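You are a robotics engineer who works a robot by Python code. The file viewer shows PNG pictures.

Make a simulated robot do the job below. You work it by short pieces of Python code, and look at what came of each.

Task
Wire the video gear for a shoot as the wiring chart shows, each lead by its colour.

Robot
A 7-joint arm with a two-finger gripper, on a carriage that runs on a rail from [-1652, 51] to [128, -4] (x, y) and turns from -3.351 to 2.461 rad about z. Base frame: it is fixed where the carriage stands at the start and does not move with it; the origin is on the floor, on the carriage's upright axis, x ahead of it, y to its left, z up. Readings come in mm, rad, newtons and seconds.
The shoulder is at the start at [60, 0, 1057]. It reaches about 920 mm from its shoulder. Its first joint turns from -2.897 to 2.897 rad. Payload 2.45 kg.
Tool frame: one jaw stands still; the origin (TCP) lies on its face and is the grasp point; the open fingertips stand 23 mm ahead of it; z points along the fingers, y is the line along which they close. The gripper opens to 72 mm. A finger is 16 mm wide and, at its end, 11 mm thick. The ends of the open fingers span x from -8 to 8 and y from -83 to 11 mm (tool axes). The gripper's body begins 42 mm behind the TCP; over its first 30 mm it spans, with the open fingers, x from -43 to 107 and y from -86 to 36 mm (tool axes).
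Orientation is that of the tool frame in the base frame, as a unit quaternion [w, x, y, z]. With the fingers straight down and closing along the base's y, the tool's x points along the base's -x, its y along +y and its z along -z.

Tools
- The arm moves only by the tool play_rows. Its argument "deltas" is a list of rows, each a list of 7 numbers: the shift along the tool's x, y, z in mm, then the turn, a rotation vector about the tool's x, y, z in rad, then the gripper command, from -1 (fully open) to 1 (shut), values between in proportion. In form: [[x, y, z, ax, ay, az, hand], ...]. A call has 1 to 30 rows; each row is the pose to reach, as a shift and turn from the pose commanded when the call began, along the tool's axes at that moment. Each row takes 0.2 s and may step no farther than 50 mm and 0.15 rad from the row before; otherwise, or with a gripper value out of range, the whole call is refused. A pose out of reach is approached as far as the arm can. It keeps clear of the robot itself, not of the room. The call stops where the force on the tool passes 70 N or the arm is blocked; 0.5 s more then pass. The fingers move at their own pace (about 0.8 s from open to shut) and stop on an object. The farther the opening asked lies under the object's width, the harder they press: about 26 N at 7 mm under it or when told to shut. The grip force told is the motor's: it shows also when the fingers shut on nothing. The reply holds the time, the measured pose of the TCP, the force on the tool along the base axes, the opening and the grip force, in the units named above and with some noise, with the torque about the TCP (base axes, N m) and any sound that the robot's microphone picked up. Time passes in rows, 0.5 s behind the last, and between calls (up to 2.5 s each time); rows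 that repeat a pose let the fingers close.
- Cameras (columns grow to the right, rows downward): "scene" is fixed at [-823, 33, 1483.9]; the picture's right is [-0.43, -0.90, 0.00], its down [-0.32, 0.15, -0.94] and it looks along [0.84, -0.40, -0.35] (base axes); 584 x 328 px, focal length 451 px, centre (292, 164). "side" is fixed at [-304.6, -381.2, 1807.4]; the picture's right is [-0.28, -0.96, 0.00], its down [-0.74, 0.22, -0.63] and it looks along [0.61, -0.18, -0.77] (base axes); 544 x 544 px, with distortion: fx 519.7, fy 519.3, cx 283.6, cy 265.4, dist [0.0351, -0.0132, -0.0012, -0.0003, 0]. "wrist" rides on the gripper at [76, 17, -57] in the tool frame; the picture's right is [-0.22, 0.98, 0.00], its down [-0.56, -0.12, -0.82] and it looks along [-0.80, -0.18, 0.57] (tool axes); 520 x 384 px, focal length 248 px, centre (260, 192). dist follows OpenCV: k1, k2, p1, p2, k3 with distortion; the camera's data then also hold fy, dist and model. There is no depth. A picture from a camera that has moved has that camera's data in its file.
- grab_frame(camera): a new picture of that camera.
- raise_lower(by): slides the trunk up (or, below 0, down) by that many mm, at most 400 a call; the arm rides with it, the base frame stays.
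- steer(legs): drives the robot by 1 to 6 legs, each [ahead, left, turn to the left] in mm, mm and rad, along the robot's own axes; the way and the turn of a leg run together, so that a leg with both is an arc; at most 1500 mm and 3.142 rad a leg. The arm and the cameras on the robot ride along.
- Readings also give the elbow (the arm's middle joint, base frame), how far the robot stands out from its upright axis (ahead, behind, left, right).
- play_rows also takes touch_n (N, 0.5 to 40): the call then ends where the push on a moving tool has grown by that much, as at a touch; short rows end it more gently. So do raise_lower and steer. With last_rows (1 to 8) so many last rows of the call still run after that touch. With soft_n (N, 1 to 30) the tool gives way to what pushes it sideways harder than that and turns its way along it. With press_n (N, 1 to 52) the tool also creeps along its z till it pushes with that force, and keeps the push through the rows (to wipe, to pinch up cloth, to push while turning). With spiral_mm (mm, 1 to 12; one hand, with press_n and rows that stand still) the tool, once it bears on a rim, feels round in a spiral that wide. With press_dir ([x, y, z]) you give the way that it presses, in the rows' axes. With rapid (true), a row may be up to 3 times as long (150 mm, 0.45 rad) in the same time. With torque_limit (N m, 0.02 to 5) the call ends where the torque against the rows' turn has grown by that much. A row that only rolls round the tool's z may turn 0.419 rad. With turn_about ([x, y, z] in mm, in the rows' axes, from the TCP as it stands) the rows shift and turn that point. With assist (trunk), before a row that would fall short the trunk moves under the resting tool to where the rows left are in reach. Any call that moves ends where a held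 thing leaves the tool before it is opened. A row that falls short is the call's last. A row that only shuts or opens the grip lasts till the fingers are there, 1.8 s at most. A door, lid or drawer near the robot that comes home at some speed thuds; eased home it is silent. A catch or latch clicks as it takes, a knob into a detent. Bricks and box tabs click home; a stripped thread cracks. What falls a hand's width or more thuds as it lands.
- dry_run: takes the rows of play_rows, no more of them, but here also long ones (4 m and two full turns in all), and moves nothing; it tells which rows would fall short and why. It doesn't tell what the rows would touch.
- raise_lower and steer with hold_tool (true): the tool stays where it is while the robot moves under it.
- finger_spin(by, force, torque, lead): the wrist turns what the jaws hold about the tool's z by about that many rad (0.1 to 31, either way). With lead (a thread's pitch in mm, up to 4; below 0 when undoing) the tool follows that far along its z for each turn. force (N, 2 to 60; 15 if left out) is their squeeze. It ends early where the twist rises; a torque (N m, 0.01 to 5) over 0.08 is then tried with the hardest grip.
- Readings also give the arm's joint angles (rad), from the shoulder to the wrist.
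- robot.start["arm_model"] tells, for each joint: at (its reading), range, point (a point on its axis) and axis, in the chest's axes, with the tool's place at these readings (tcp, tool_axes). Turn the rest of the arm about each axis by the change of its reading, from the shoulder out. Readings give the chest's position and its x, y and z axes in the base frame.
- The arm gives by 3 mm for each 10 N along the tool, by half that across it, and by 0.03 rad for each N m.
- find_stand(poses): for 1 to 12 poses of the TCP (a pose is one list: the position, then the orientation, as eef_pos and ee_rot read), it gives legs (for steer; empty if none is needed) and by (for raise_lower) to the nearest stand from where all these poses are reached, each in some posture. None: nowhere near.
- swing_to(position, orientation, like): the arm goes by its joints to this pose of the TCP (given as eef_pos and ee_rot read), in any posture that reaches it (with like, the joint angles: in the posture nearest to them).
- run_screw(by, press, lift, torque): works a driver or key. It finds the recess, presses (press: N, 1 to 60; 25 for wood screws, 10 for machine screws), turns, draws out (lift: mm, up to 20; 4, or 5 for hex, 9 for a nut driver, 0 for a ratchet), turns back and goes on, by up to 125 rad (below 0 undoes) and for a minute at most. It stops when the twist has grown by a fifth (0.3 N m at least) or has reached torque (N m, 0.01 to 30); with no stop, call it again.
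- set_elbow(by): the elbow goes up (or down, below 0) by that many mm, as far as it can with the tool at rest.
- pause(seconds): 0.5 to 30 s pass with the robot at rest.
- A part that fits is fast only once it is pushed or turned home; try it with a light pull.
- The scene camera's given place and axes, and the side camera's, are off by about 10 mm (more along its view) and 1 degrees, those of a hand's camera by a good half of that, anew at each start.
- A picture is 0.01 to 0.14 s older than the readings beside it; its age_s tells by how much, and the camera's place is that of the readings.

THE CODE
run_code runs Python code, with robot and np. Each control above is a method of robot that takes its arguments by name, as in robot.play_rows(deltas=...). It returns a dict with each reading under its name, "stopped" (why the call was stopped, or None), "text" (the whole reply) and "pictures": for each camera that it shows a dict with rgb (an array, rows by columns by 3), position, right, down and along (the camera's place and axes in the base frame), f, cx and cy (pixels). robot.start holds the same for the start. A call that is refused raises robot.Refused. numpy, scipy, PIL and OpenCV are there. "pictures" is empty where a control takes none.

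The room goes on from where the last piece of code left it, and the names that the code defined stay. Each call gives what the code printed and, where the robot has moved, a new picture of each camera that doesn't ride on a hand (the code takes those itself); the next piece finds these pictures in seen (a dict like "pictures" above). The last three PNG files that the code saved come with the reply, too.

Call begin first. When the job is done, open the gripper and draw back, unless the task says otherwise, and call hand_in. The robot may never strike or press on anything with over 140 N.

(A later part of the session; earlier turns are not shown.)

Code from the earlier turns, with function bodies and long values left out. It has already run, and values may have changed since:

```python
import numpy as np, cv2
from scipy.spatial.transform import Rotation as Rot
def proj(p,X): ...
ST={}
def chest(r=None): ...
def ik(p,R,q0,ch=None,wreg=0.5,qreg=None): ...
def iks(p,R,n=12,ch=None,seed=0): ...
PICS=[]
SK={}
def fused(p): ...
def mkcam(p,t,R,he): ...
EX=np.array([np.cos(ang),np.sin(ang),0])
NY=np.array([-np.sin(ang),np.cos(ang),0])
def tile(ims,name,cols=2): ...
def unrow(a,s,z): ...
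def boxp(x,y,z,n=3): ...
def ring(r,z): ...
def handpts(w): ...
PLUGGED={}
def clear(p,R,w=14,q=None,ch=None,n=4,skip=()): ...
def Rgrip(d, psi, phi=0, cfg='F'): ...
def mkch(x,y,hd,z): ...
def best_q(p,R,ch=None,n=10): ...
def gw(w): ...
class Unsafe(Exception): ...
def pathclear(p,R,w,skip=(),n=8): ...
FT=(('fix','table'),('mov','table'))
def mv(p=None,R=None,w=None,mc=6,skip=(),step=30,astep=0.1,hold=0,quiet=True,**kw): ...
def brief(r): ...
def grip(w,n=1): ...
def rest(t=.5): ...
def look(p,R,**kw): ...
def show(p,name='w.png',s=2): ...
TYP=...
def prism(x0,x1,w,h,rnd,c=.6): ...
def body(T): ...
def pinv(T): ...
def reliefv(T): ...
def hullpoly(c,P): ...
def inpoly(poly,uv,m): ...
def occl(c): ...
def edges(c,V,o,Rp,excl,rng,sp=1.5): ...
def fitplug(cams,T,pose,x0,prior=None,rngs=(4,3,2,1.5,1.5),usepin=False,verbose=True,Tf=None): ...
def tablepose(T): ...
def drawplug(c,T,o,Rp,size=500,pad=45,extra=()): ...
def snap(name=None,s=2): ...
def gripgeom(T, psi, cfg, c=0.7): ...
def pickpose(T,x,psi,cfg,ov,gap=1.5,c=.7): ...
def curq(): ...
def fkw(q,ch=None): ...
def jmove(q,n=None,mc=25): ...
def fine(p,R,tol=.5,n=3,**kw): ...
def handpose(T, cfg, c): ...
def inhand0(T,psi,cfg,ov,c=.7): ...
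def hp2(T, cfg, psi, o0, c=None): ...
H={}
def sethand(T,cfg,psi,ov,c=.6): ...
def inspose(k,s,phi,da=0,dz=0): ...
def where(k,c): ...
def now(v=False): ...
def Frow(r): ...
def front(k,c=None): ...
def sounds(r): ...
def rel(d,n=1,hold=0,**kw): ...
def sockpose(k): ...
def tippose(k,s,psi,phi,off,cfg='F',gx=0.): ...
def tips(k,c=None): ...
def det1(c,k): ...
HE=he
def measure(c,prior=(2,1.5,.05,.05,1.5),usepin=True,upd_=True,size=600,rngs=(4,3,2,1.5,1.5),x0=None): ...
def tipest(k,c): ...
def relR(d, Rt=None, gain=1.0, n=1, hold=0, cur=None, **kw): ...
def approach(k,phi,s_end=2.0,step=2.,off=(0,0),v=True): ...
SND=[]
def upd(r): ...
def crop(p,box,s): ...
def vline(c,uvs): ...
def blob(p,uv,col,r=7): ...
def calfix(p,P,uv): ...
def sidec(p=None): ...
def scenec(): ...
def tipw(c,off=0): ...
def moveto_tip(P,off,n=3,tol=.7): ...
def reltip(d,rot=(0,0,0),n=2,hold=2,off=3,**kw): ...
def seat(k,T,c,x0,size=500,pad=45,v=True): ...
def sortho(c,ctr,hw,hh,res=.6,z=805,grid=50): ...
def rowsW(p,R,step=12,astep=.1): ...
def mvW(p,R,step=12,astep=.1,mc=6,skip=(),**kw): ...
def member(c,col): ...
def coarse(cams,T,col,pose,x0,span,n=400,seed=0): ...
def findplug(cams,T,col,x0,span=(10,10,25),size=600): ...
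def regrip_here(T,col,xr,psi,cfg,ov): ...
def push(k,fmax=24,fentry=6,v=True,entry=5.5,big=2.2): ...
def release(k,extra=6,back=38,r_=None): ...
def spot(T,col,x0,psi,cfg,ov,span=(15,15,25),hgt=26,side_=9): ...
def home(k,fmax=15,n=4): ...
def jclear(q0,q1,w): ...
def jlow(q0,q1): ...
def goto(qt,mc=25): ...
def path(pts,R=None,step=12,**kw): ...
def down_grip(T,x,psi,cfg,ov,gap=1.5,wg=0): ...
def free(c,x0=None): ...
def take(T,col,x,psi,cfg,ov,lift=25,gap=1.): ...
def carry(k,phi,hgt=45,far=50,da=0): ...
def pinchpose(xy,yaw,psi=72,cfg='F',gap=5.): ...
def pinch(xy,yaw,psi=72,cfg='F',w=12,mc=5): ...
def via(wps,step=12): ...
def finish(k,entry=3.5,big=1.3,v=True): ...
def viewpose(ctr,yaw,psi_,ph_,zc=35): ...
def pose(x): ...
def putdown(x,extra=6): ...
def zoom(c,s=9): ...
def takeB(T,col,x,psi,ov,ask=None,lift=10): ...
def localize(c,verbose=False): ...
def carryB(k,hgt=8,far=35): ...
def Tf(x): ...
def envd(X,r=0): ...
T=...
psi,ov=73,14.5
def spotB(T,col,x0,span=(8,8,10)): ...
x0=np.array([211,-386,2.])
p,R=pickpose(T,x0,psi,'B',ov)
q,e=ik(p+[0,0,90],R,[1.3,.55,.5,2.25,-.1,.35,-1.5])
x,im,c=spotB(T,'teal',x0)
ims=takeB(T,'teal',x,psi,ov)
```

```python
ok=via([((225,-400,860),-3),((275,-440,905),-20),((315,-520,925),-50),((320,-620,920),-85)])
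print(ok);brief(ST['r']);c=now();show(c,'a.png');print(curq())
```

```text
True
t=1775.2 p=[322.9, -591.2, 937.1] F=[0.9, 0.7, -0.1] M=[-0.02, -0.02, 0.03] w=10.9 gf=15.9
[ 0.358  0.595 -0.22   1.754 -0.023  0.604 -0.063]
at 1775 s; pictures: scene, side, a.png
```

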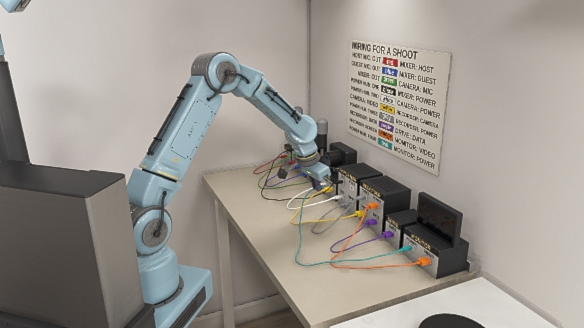

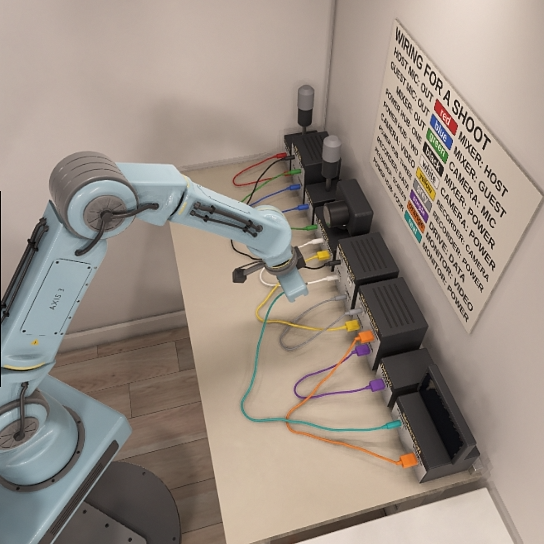

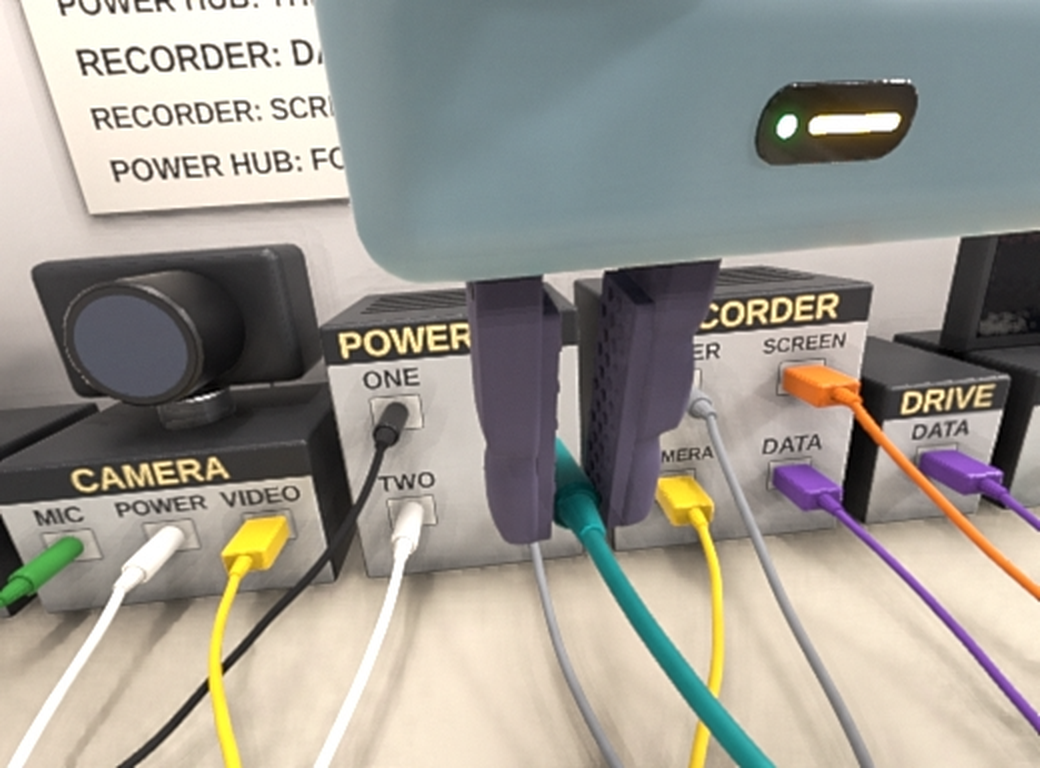

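```python
k='hub4'
im=carryB(k);brief(ST['r'])
if im is not None:
    c=approach(k,0,1.5);show(c,'a.png');print(H['x'])
```

```text
fit [ 0.394  0.416 -0.046  0.     0.009] n 11 med px 0.01
[ 0.394  0.805 -0.253  1.421 -0.03   0.757 -0.028] 10.9
t=1779.8 p=[324.1, -676.1, 912.9] F=[-0.4, 0.7, 0.5] M=[0.02, 0.01, -0.01] w=10.9 gf=15.5
  appr [ 1.046 10.068  0.315] [ 0.156 -0.073  0.237]
  appr [-0.308  8.978  0.258] [-0.174 -0.066  0.038]
  appr [ 1.321  7.766 -0.16 ] [-0.058 -0.07  -0.029]
  appr [ 0.199  5.932 -0.712] [-0.162 -0.071 -0.005]
  appr [-0.901  3.061  0.475] [-0.211 -0.01   0.115]
  appr [-0.979  0.969 -0.237] [-0.128 -0.031  0.069]
  appr [-0.836  1.076 -0.344] [-0.124 -0.031  0.069]
  appr [1.005 1.75  0.603] [-0.186 -0.008  0.063]
  appr [0.199 1.565 0.577] [ 0.369  0.062 -0.047]
  appr [0.3   1.464 0.531] [ 0.363  0.061 -0.048]
  appr [-0.147  1.038 -1.364] [ 0.346  0.077 -0.058]
  appr [ 0.737 -0.086 -0.414] [-0.168  0.314  0.024]
  appr [-0.789  0.779  0.338] [-0.249  0.29   0.048]
  appr [-0.641  0.898 -0.681] [ 0.081 -0.341  0.069]
[ 0.394  0.393 -0.039  0.     0.007]
at 1789 s; pictures: scene, side, a.png
```

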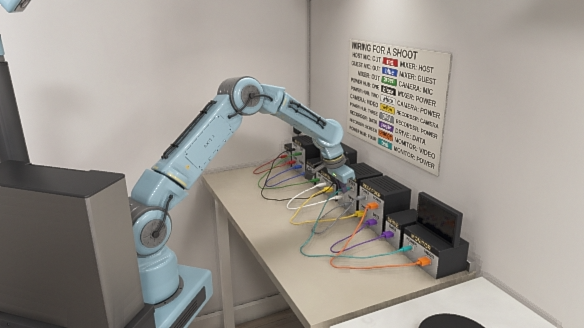

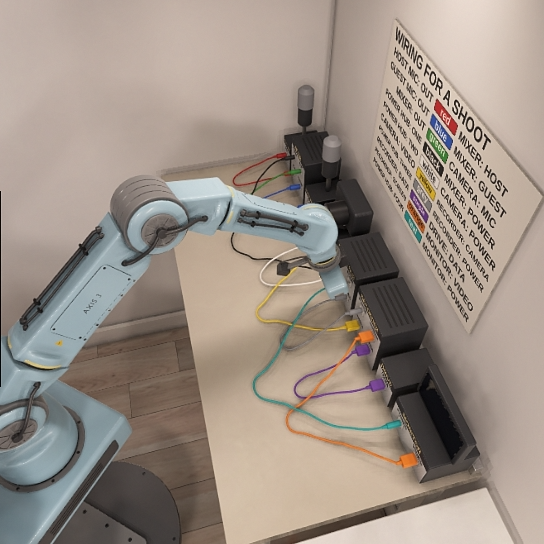

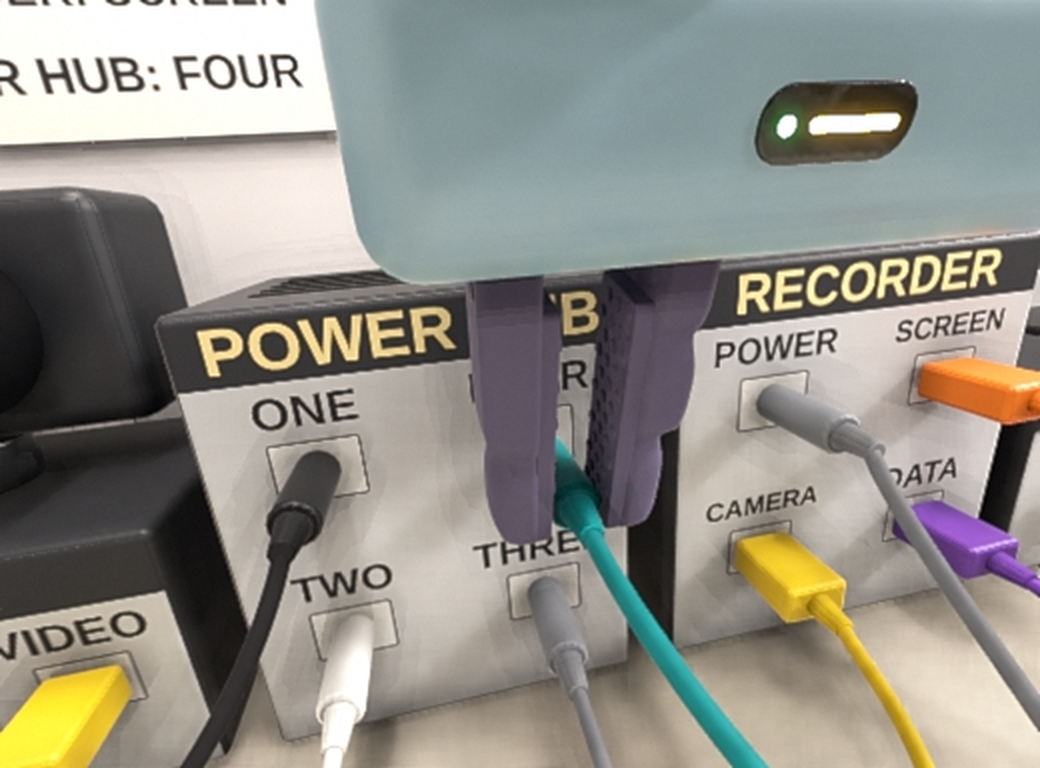

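```python
ok=finish(k,entry=2.5);print(ok,SND[-2:])
```

```text
[-0.398  0.888 -1.117] [-0.263  0.102 -0.13 ] 10.9 []
  [-0.394 -1.325 -0.457] [-0.137  0.236 -0.5  ] 10.9 []
  [ 0.006 -2.378  0.663] [-1.355  1.789 -0.05 ] 10.9 []
  [-0.337 -2.237  0.506] [ 0.218  2.348 -0.35 ] 10.9 []
  [ 0.514 -2.793  0.924] [-0.3    3.592  1.39 ] 10.9 []
  [-0.518 -4.496  0.391] [-0.328  4.842  0.33 ] 10.9 []
  [-0.414 -4.784  0.396] [-0.982  6.243  0.82 ] 10.9 []
  [ 0.423 -4.922  0.911] [-0.608  7.765  0.23 ] 10.9 []
  [ 0.536 -6.312  0.963] [-1.523 10.858  0.66 ] 10.9 []
  [ 0.419 -8.941  0.725] [-1.172  9.529  0.08 ] 10.9 []
  SOUND 1796.7 heard: snap
  [ 0.414 -9.542  0.252] [-0.374  9.273 -0.27 ] 10.9 ['heard: snap']
  [ 0.447 -9.932  0.247] [-0.265  8.976  0.78 ] 10.9 []
  [  0.629 -10.247   1.065] [-0.221 10.488  0.74 ] 10.9 []
snap [-0.221 10.488  0.74 ]
  home [  0.272 -10.046   0.392] [-0.977 13.276  0.76 ]
  home [  0.222 -10.968  -0.272] [-1.482 14.742 -0.32 ]
  home [  0.352 -11.798  -0.035] [-1.288 16.888 -1.56 ]
depth [  0.352 -11.798  -0.035]
True [(1736.2, 'heard: snap'), (1796.7, 'heard: snap')]
at 1805 s; pictures: scene, side, a.png
```

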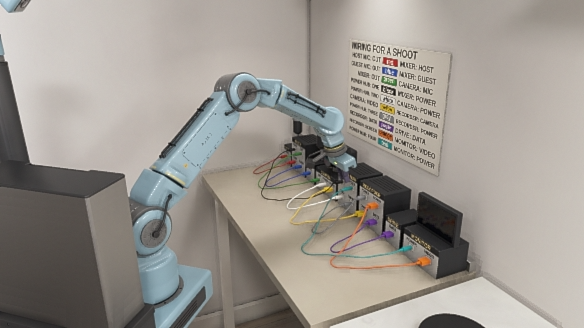

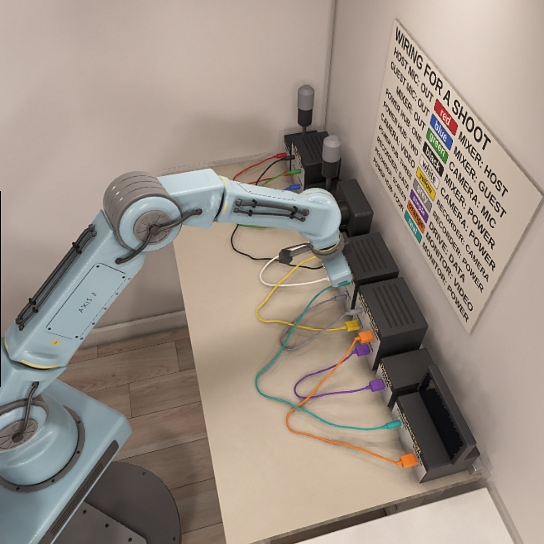

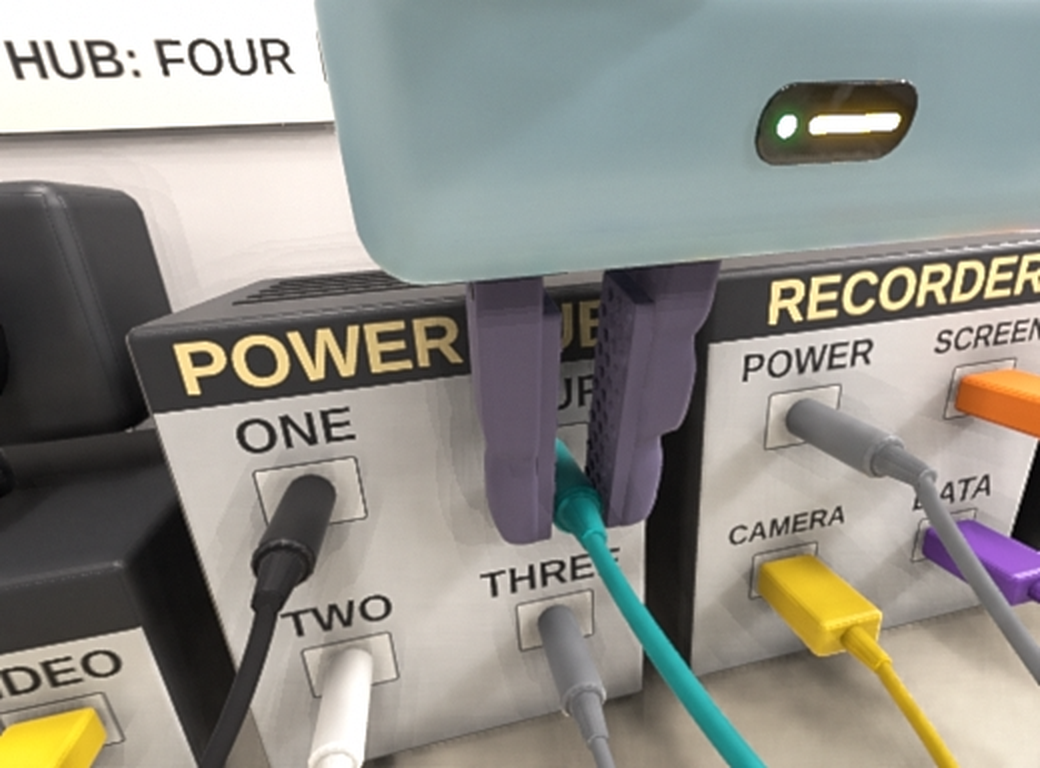

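```python
for k_,v_ in SK.items(): print(k_,np.round(v_,0),k_ in PLUGGED)
print(TYP)
mv(ST['p']+NY*70+[0,0,15],skip=FT,step=15,touch_n=4);brief(ST['r']);rest();c=now();show(c,'a.png');CH=[c]
```

```text
mix_power [ 760. -737.  895.] True
mix_out [ 700. -736.  895.] True
mix_host [ 760. -737.  840.] True
mix_guest [ 700. -736.  840.] True
guest_out [ 621. -733.  840.] True
cam_mic [ 544. -731.  840.] True
cam_power [ 496. -729.  840.] True
cam_video [ 448. -728.  840.] True
hub1 [ 376. -726.  895.] True
hub2 [ 376. -726.  840.] True
hub3 [ 316. -724.  840.] True
hub4 [ 316. -724.  895.] True
rec_power [ 238. -721.  895.] True
rec_camera [ 238. -721.  840.] True
rec_screen [ 174. -719.  895.] True
rec_data [ 174. -719.  840.] True
drive_data [  91. -717.  840.] True
mon_power [   6. -714.  840.] True
mon_video [ -64. -712.  840.] True
host_out [ 840. -740.  840.] True
{'jack': {'w': 13.5, 'h': 13.5, 'L': 28.0, 'pin': 30.0, 'pw': 6.35, 'ph': 6.35, 'rnd': True}, 'mini': {'w': 11.5, 'h': 11.5, 'L': 28.0, 'pin': 14.0, 'pw': 3.5, 'ph': 3.5, 'rnd': True}, 'dc': {'w': 11.5, 'h': 11.5, 'L': 28.0, 'pin': 9.5, 'pw': 5.5, 'ph': 5.5, 'rnd': True}, 'hdmi': {'w': 20.0, 'h': 10.5, 'L': 28.0, 'pin': 9.0, 'pw': 14.0, 'ph': 4.5, 'rnd': False}, 'usb': {'w': 20.0, 'h': 10.5, 'L': 28.0, 'pin': 9.0, 'pw': 12.0, 'ph': 4.5, 'rnd': False}}
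t=1807.8 p=[325.7, -620.1, 965.7] F=[-1.0, 0.0, 0.4] M=[-0.03, 0.02, 0.0] w=17.6 gf=0.0
at 1808 s; pictures: scene, side, a.png
```

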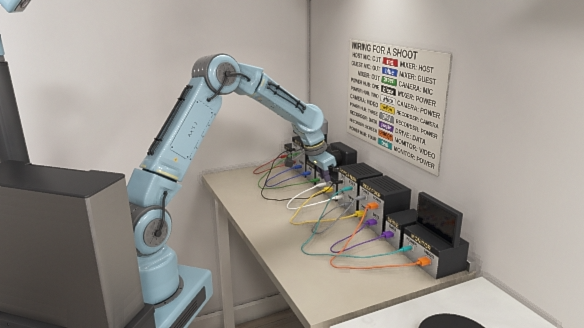

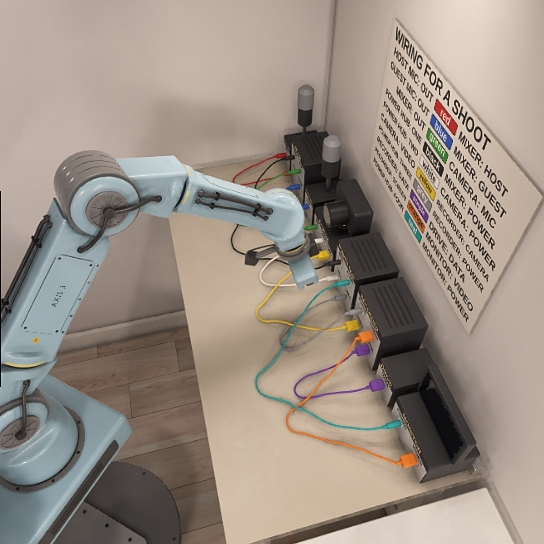

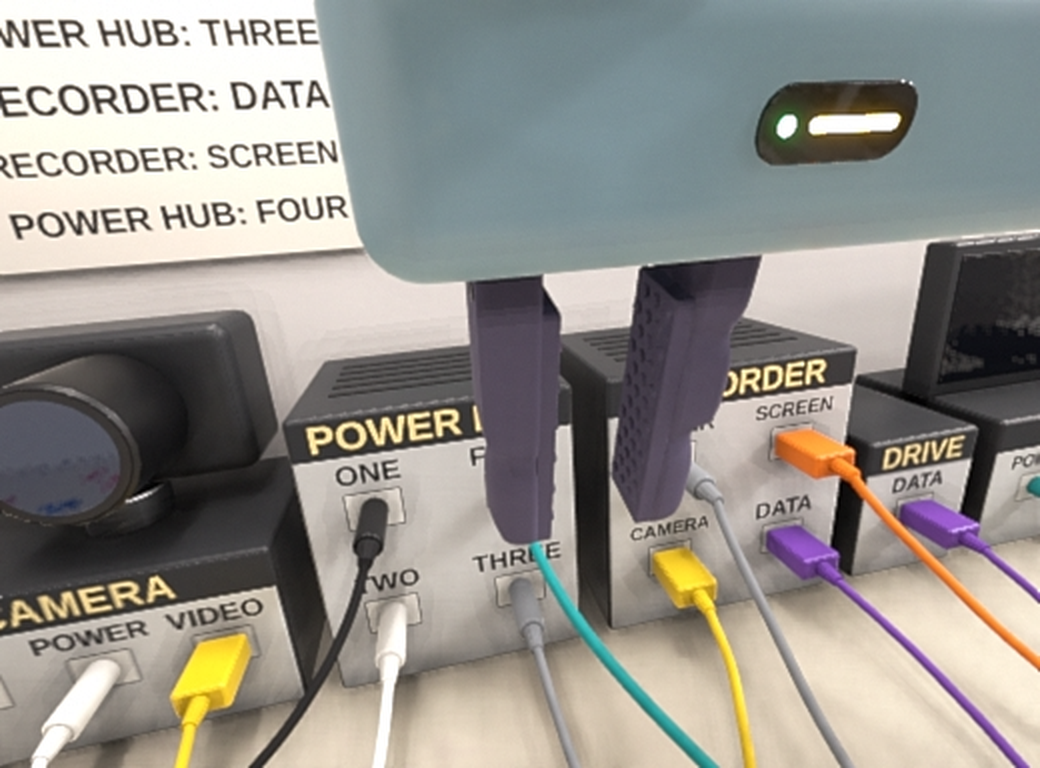

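```python
R0=c['tR'].copy();p0=ST['p'].copy()
mv(p0+NY*25,step=15,touch_n=4)
p1=ST['p'].copy()
outs=[]
for da in (110,260):
    try:
        r=mv(p1+EX*da,R0,step=20,touch_n=4,mc=20);rest();cc=now();CH.append(cc);brief(ST['r'])
        show(cc,'v%d.png'%da)
    except Exception as e: print(da,e)
print(curq())
```

```text
t=1815.0 p=[436.8, -599.5, 967.1] F=[-0.5, -0.9, -0.7] M=[0.01, -0.04, 0.01] w=17.6 gf=0.1 mean force: [-0.05, 0.17, -0.21]
260 'dict' object is not callable
[-0.054  0.908 -0.37   1.059 -0.19   1.143  0.326]
at 1822 s; pictures: scene, side, v110.png
```

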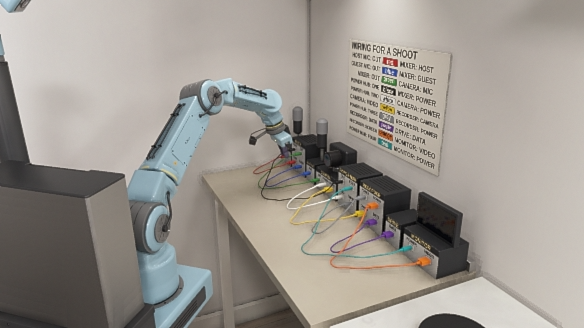

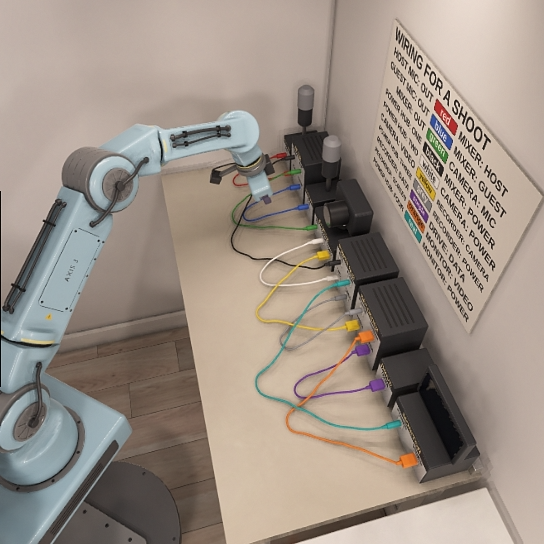

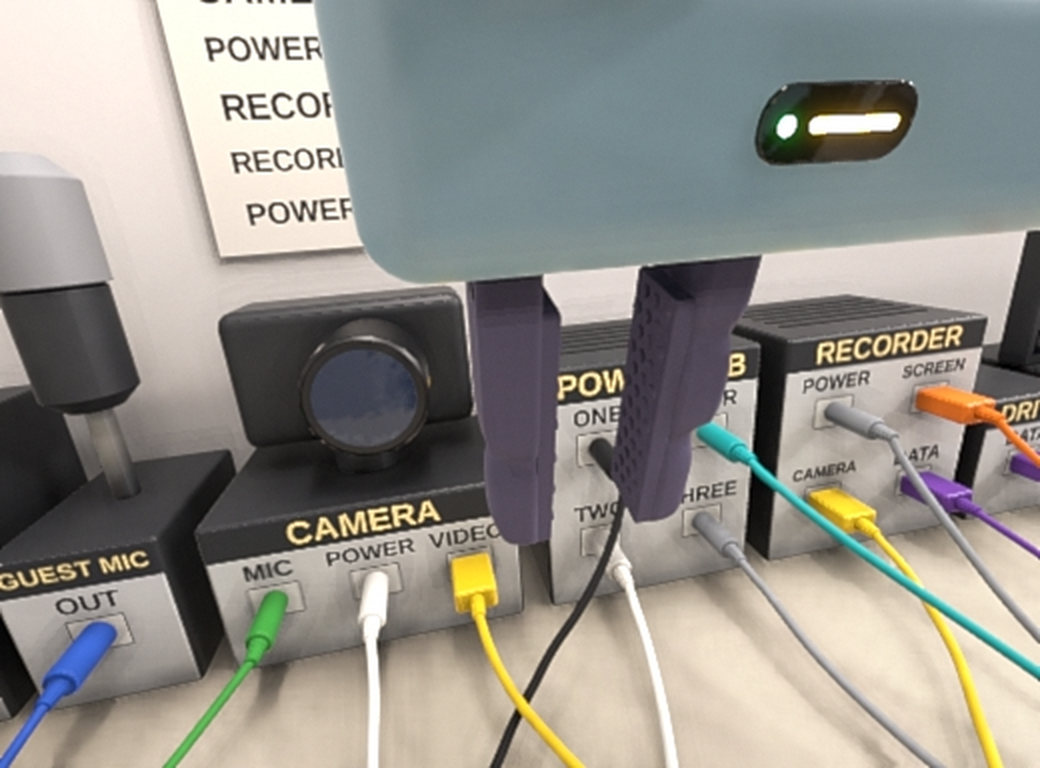

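```python
import linecache,re
found=[]
for fn,ent in list(linecache.cache.items()):
    try: src=''.join(ent[2])
    except Exception: continue
    if fn.startswith('/usr') or 'site-packages' in fn: continue
    m=re.search(r'^(def cc\(.*?)(?=^\S)',src+'\nX',re.S|re.M)
    if m: found.append((fn,m.group(1)))
    m=re.search(r'^(cc\s*=\s*lambda.*)$',src,re.M)
    if m: found.append((fn,m.group(1)))
for f in found: print(f[0]);print(f[1])
```

```text
code17
at 1822 s; pictures: none, as the robot has not moved
```

```python
def cc(p): return mkcam(p,*fused(p),HE)
c=now();CH.append(c);show(c,'v1.png');brief(ST['r'])
Rz=Rot.from_euler('z',25,degrees=True).as_matrix()
try:
    mv(ST['p']+EX*60+NY*0,Rz@R0,step=15,touch_n=4,mc=20);rest();c=now();CH.append(c);show(c,'v2.png');brief(ST['r']);print(curq())
except Exception as e: print(e)
```

```text
t=1822.0 p=[584.7, -603.6, 964.9] F=[0.9, -0.1, -0.2] M=[0.02, -0.03, -0.01] w=17.6 gf=0.1 mean force: [-0.03, -0.06, 0.27]
t=1825.4 p=[645.9, -602.7, 964.7] F=[0.1, 0.2, -0.3] M=[0.01, 0.02, -0.01] w=17.6 gf=0.1 mean force: [0.03, -0.24, -0.05]
[-0.003  0.99  -0.213  0.852 -0.227  1.199 -0.059]
at 1825 s; pictures: scene, side, v1.png, v2.png
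```

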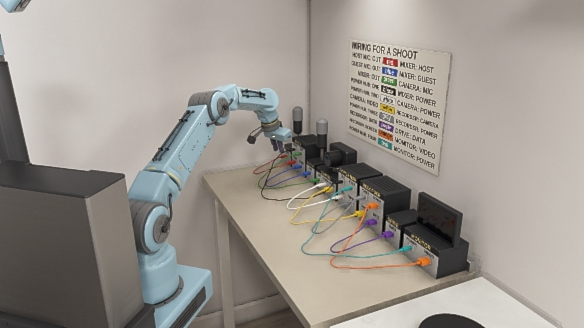

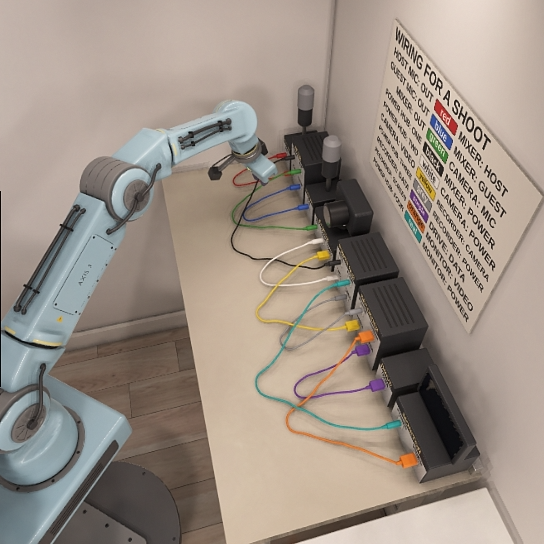

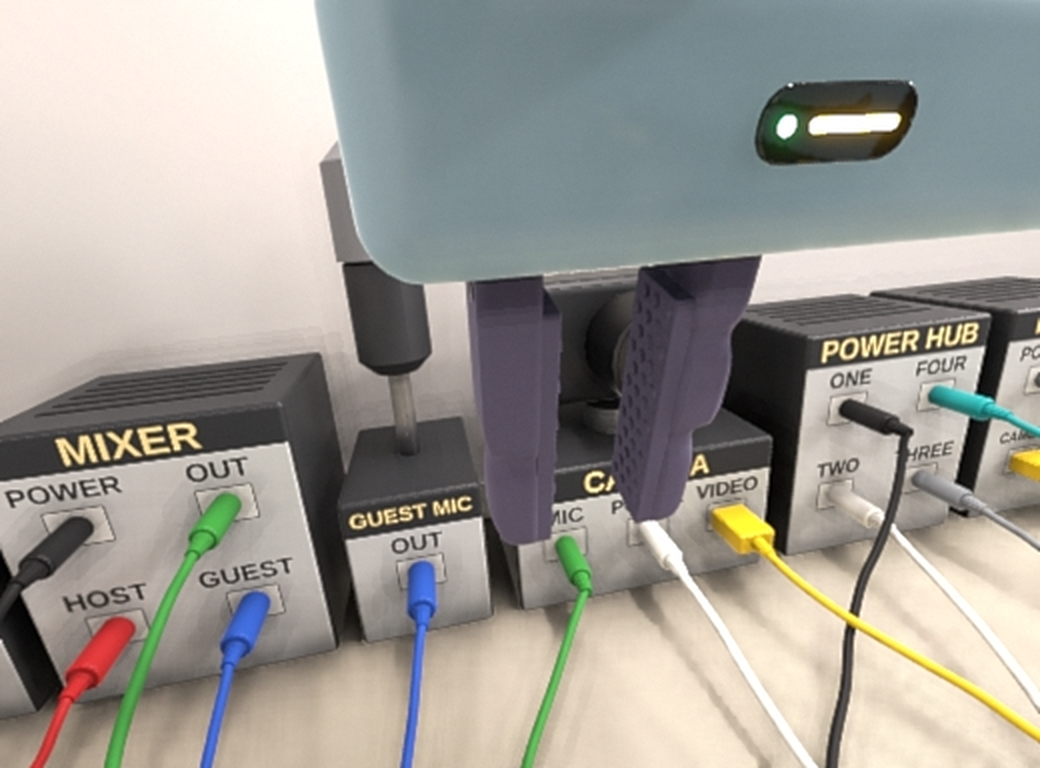

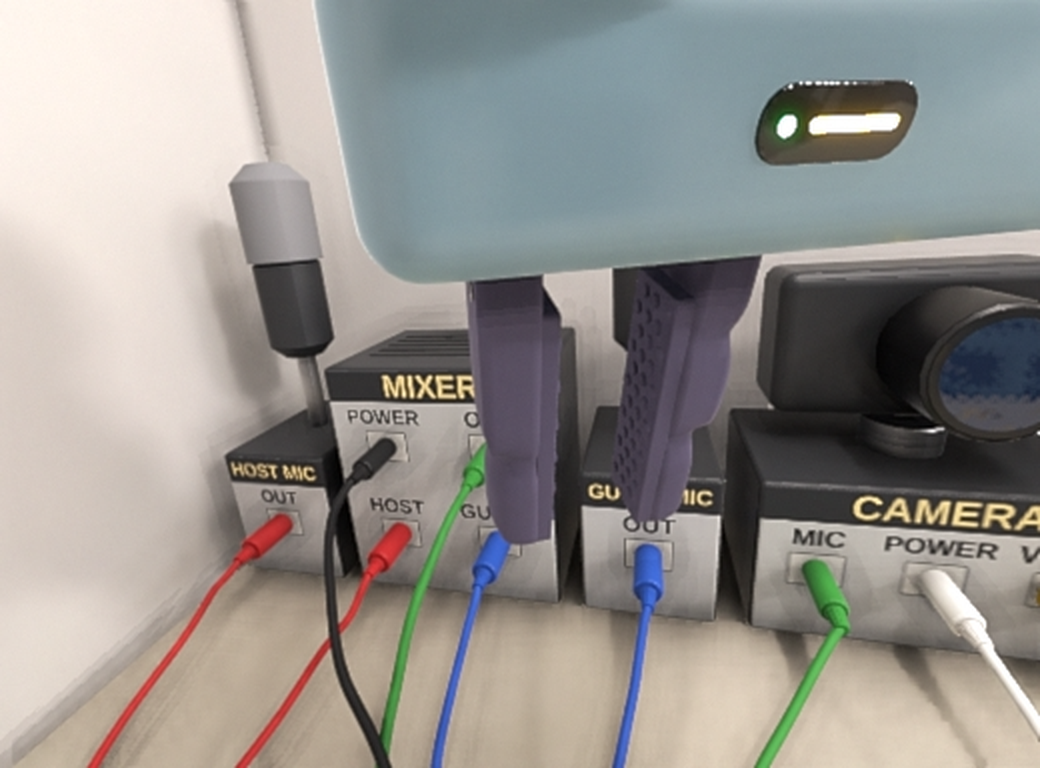

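```python
mv(p1+EX*150,R0,step=20,touch_n=4,mc=20)
for da in (-120,-290):
    mv(p1+EX*da,R0,step=25,touch_n=4,mc=20);rest();c=now();CH.append(c);brief(ST['r']);show(c,'w%d.png'%abs(da))
```

```text
t=1844.4 p=[207.5, -592.5, 967.9] F=[0.1, -0.1, -0.3] M=[0.03, 0.01, 0.01] w=17.6 gf=0.1 mean force: [0.01, 0.21, 0.12]
t=1851.7 p=[34.3, -585.6, 963.5] F=[-0.1, -0.2, 0.3] M=[-0.03, 0.03, -0.04] w=17.6 gf=0.1
t=1852.2 p=[34.4, -585.6, 963.5] F=[-0.3, 0.2, 0.0] M=[0.02, 0.0, -0.01] w=17.6 gf=0.1 mean force: [0.24, 0.29, 0.2]
at 1852 s; pictures: scene, side, w120.png, w290.png
```

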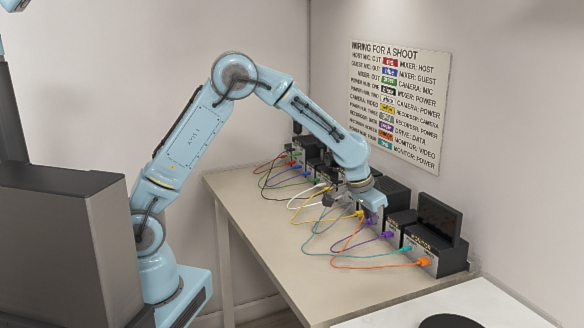

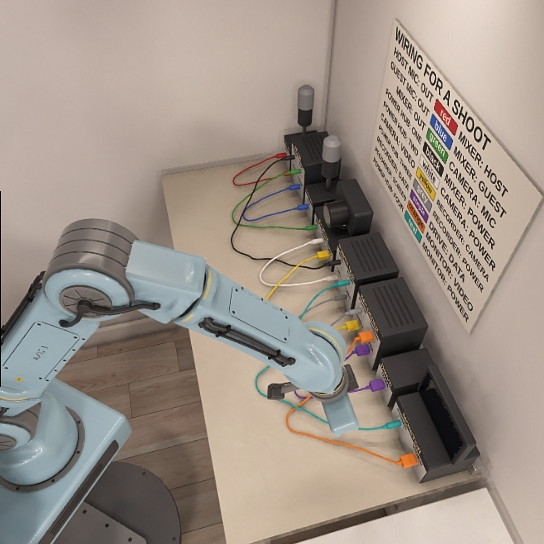

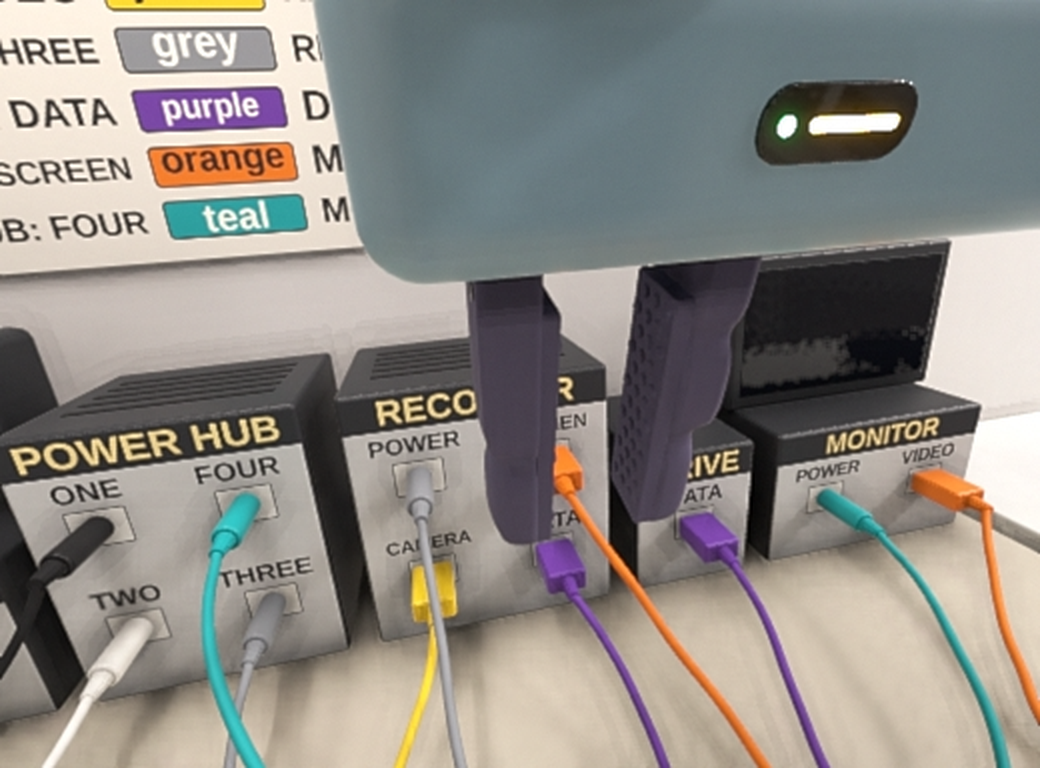

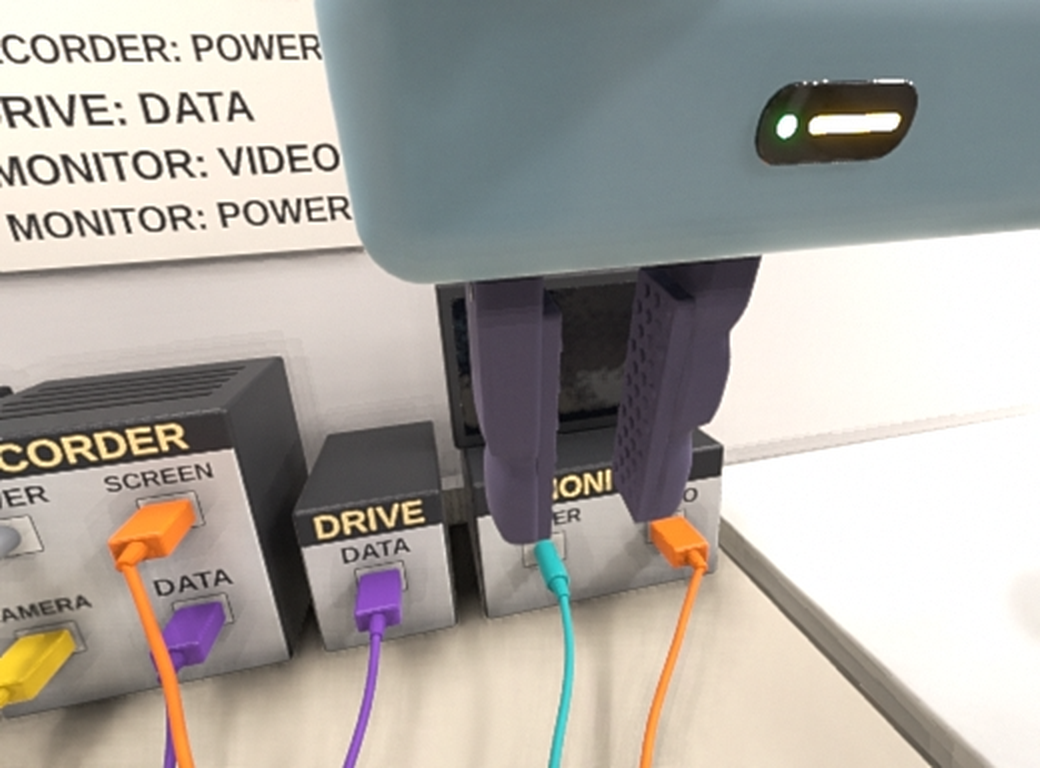

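```python
from PIL import Image,ImageDraw
typ_of={'host_out':'jack','mix_host':'jack','guest_out':'jack','mix_guest':'jack','mix_out':'mini','cam_mic':'mini','hub1':'dc','mix_power':'dc','hub2':'dc','cam_power':'dc','cam_video':'hdmi','rec_camera':'hdmi','hub3':'dc','rec_power':'dc','rec_data':'usb','drive_data':'usb','rec_screen':'hdmi','mon_video':'hdmi','hub4':'dc','mon_power':'dc'}
sheet=Image.new('RGB',(5*260,4*260))
for i_,(kk,tn) in enumerate(typ_of.items()):
    best=None
    for cv_ in CH:
        u0=np.ravel(proj(cv_,SK[kk]));u1=np.ravel(proj(cv_,SK[kk]+NY*32))
        def bad(u): return not(14<u[0]<506 and 14<u[1]<370) or (222<u[0]<392 and u[1]<283) or (u[0]>150 and u[1]<150)
        if bad(u0) or bad(u1) or (SK[kk]-cv_['position'])@cv_['along']<0: continue
        d_=SK[kk]-cv_['position'];dist=np.linalg.norm(d_);sc=np.sqrt(1-(d_@NY/dist)**2)/dist
        if best is None or sc>best[0]: best=(sc,cv_,u0,u1)
    _,cv_,u0,u1=best
    try:
        xs,_im=seat(kk,TYP[tn],cv_,0,v=False)
    except Exception as e: xs=np.full(5,np.nan)
    print(kk,np.round(xs,1))
    m_=(u0*.65+u1*.35);hw_=max(24,np.abs(u1-u0).max()*.9)
    im_=Image.fromarray(cv_['rgb']).transform((260,260),Image.EXTENT,(m_[0]-hw_,m_[1]-hw_,m_[0]+hw_,m_[1]+hw_),Image.BICUBIC)
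    ImageDraw.Draw(im_).text((4,246),kk,fill=(255,0,0));sheet.paste(im_,((i_%5)*260,(i_//5)*260))
sheet.save('sheet.png')
```

```text
Traceback (most recent call last):
  File "code200", line 12, in <module>
    _,cv_,u0,u1=best
    ^^^^^^^^^^^
TypeError: cannot unpack non-iterable NoneType object
at 1852 s; pictures: none, as the robot has not moved
```

```python
print(kk,len(CH))
for cv_ in CH: print(np.round(cv_['position']),np.ravel(proj(cv_,SK[kk])),np.ravel(proj(cv_,SK[kk]+NY*32)))
```

```text
host_out 6
[ 350. -529. 1008.] [1105.198  -80.643] [1302.689 -167.601]
[ 461. -509. 1008.] [788.585   3.847] [876.725 -45.098]
[ 609. -512. 1007.] [561.708  50.008] [601.479  15.126]
[ 630. -510. 1006.] [376.367 123.085] [395.299 107.039]
[ 233. -502. 1010.] [1276.549  -88.093] [1508.548 -174.201]
[  60. -495. 1005.] [1892.082 -196.496] [2407.683 -347.951]
at 1852 s; pictures: none, as the robot has not moved
```

```python
sheet=Image.new('RGB',(5*260,4*260));FL=np.array([519,383])
for i_,(kk,tn) in enumerate(typ_of.items()):
    best=None
    for cv_ in CH:
        u0=FL-np.ravel(proj(cv_,SK[kk]));u1=FL-np.ravel(proj(cv_,SK[kk]+NY*32))
        def bad(u): return not(12<u[0]<508 and 14<u[1]<370) or (222<u[0]<388 and u[1]<275) or (u[0]>150 and u[1]<150)
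        if bad(u0) or bad(u1) or (SK[kk]-cv_['position'])@cv_['along']<0: continue
        d_=SK[kk]-cv_['position'];dist=np.linalg.norm(d_);sc=np.sqrt(1-(d_@NY/dist)**2)/dist**.5
        if best is None or sc>best[0]: best=(sc,cv_,u0,u1)
    if best is None: print(kk,'no view');continue
    _,cv_,u0,u1=best
    try:
        xs,_im=seat(kk,TYP[tn],cv_,0,v=False)
    except Exception as e: xs=np.full(5,np.nan)
    print(kk,np.round(xs,1))
    m_=(u0*.65+u1*.35);hw_=max(24,np.abs(u1-u0).max()*.9)
    im_=Image.fromarray(np.ascontiguousarray(cv_['rgb'][::-1,::-1])).transform((260,260),Image.EXTENT,(m_[0]-hw_,m_[1]-hw_,m_[0]+hw_,m_[1]+hw_),Image.BICUBIC)
    ImageDraw.Draw(im_).text((4,246),kk,fill=(255,0,0));sheet.paste(im_,((i_%5)*260,(i_//5)*260))
sheet.save('sheet.png')
```

```text
host_out [ 1.9 -0.  -0.1  0.1  0. ]
mix_host [-1.   0.   0.7 -0.1 -0.2]
guest_out [-2.9  0.6  0.2  0.2  0.5]
mix_guest [-0.6  0.6  0.1 -0.  -0.1]
mix_out [-0.7 -0.1  0.3 -0.1  0. ]
cam_mic [-3.6  0.3 -0.5  0.2  0.2]
hub1 [-0.3  0.1  0.1  0.  -0.1]
mix_power [ 0.9 -1.   0.5  0.1 -0. ]
hub2 [-2.4 -0.5 -0.5 -0.   0.1]
cam_power [-0.2  0.1 -0.3  0.2  0. ]
cam_video [-1.1  0.3  0.6 -0.1 -0.2]
rec_camera [-0.5  0.1  0.4 -0.1  0.1]
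hub3 [-0.7  0.5  0.1  0.1 -0.1]
rec_power [-1.   0.6  0.1 -0.   1.3]
rec_data [-0.6  1.4  0.2 -0.8  0.1]
drive_data [ 0.   1.   0.4 -0.1  0.2]
rec_screen [-0.7  0.5  1.2 -0.   0.1]
mon_video [-0.2  0.1  0.1 -0.1  0.6]
hub4 [-0.4  0.4  0.1  0.1 -0.3]
mon_power [-1.5  0.3  0.3  0.  -0. ]
at 1852 s; pictures: sheet.png
```

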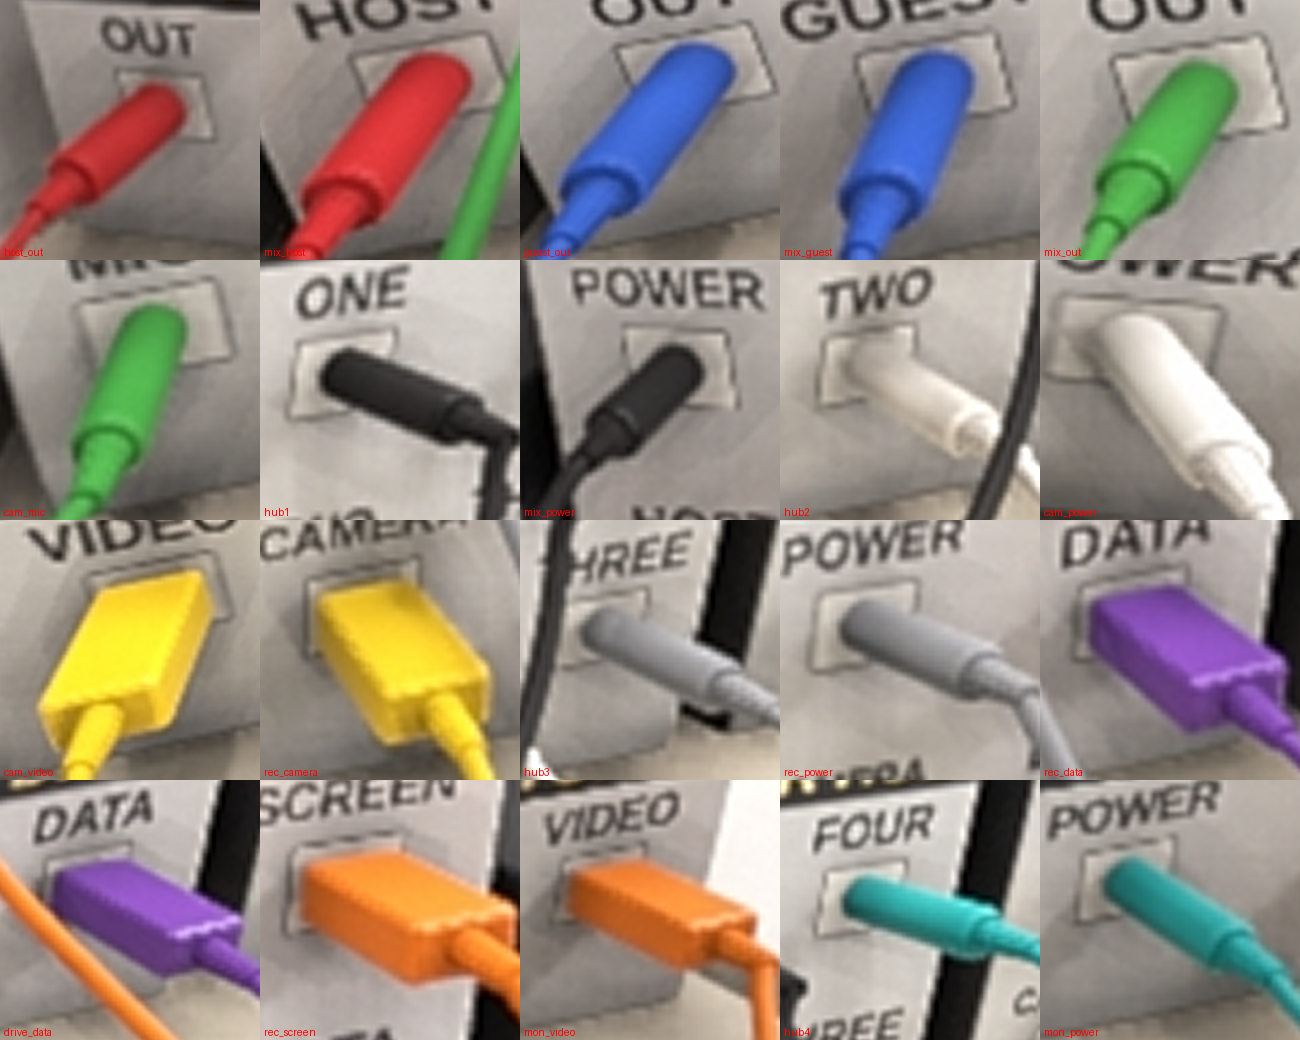

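```python
cv_=CH[3];u0=FL-np.ravel(proj(cv_,SK['host_out']))
A=Image.fromarray(np.ascontiguousarray(cv_['rgb'][::-1,::-1]))
ims_=[]
for kk in ('host_out','mix_host'):
    u0=FL-np.ravel(proj(cv_,SK[kk]));ims_.append(np.array(A.transform((640,640),Image.EXTENT,(u0[0]-24,u0[1]-16,u0[0]+16,u0[1]+24),Image.BICUBIC)))
Image.fromarray(np.hstack(ims_)).save('a.png')
```

```text
at 1852 s; pictures: a.png
```

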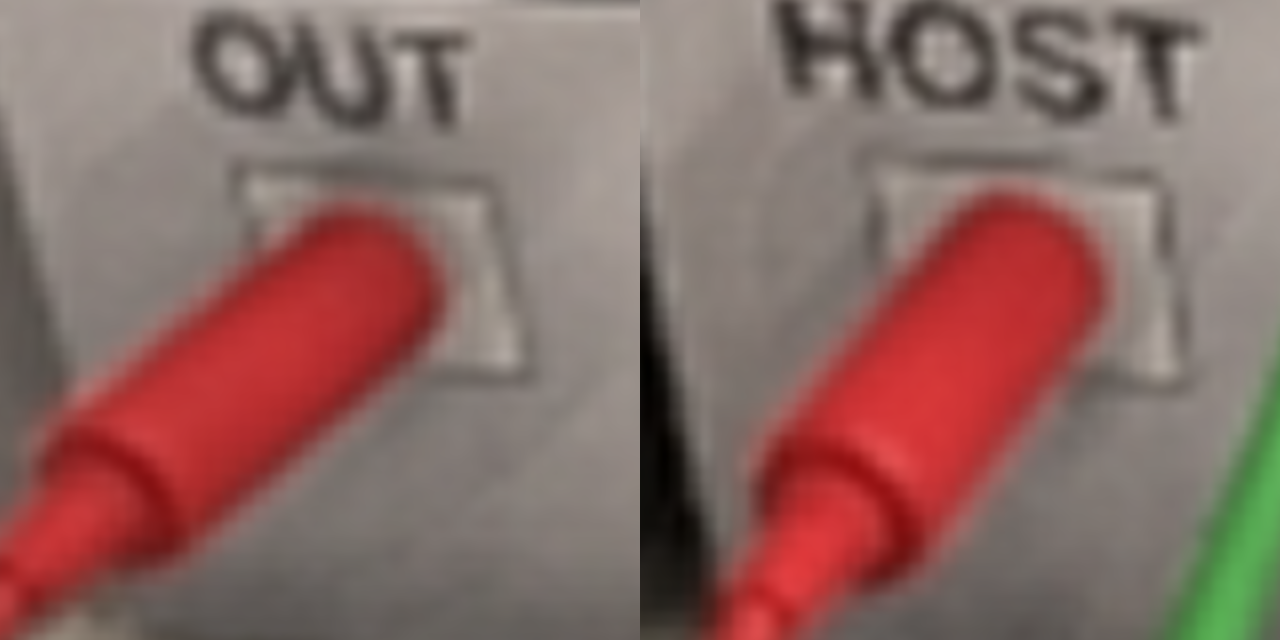

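```python
print(chest()[0]); print(SND)
```

```text
[124.1  -4.4 992.1]
[(372.4, 'heard: snap'), (455.1, 'heard: snap'), (509.9, 'heard: snap'), (572.7, 'heard: snap'), (690.8, 'heard: snap'), (732.0, 'heard: snap'), (961.2, 'heard: snap'), (1032.4, 'heard: snap'), (1132.6, 'heard: snap'), (1181.9, 'heard: snap'), (1286.5, 'heard: snap'), (1333.9, 'heard: snap'), (1397.5, 'heard: snap'), (1517.3, 'heard: snap'), (1568.3, 'heard: snap'), (1626.7, 'heard: snap'), (1679.7, 'heard: snap'), (1736.2, 'heard: snap'), (1796.7, 'heard: snap')]
at 1852 s; pictures: none, as the robot has not moved
```

```python
kk='host_out';cand=[]
for pc in PICS:
    d_=SK[kk]-pc['position']
    if d_@pc['along']<20: continue
    u0=FL-np.ravel(proj(pc,SK[kk]));u1=FL-np.ravel(proj(pc,SK[kk]+NY*30))
    if not(15<u0[0]<505 and 15<u0[1]<370 and 5<u1[0]<515 and 5<u1[1]<380): continue
    if (u0[0]>160 and u0[1]<145): continue
    cand.append((pc['id'],round(float(np.linalg.norm(u1-u0))),round(float(np.linalg.norm(d_))),np.round(u0).astype(int).tolist(),pc.get('w')))
print(len(cand))
last=None
for cn in cand:
    if cn[1]>28 and (last is None or cn[0]-last[0]>3 or abs(cn[1]-last[1])>4): print(cn)
    last=cn
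for yaw_ in (-90,-70,-55):
  for ps_ in (45,55,65):
    try:
        P_,R_=viewpose(SK[kk]+NY*10,yaw_,ps_,0);qs=iks(P_,R_,6);print(yaw_,ps_,np.round(P_),len(qs),[np.round(q_,2) for q_ in qs[:2]])
    except Exception as e: print(yaw_,ps_,e)
```

```text
226
(48, 29, 323, [407, 275], 12.6)
(87, 31, 238, [263, 285], 20.1)
(93, 74, 126, [224, 356], 12.7)
(126, 77, 127, [294, 369], 12.0)
(157, 78, 121, [285, 356], 6.3)
(209, 43, 211, [303, 337], 12.4)
(251, 34, 258, [349, 300], 12.3)
(295, 37, 222, [253, 291], 10.4)
(333, 30, 272, [311, 275], 10.3)
-90 45 cannot unpack non-iterable NoneType object
-90 55 cannot unpack non-iterable NoneType object
-90 65 cannot unpack non-iterable NoneType object
-70 45 cannot unpack non-iterable NoneType object
-70 55 cannot unpack non-iterable NoneType object
-70 65 cannot unpack non-iterable NoneType object
-55 45 cannot unpack non-iterable NoneType object
-55 55 cannot unpack non-iterable NoneType object
-55 65 cannot unpack non-iterable NoneType object
at 1852 s; pictures: none, as the robot has not moved
```

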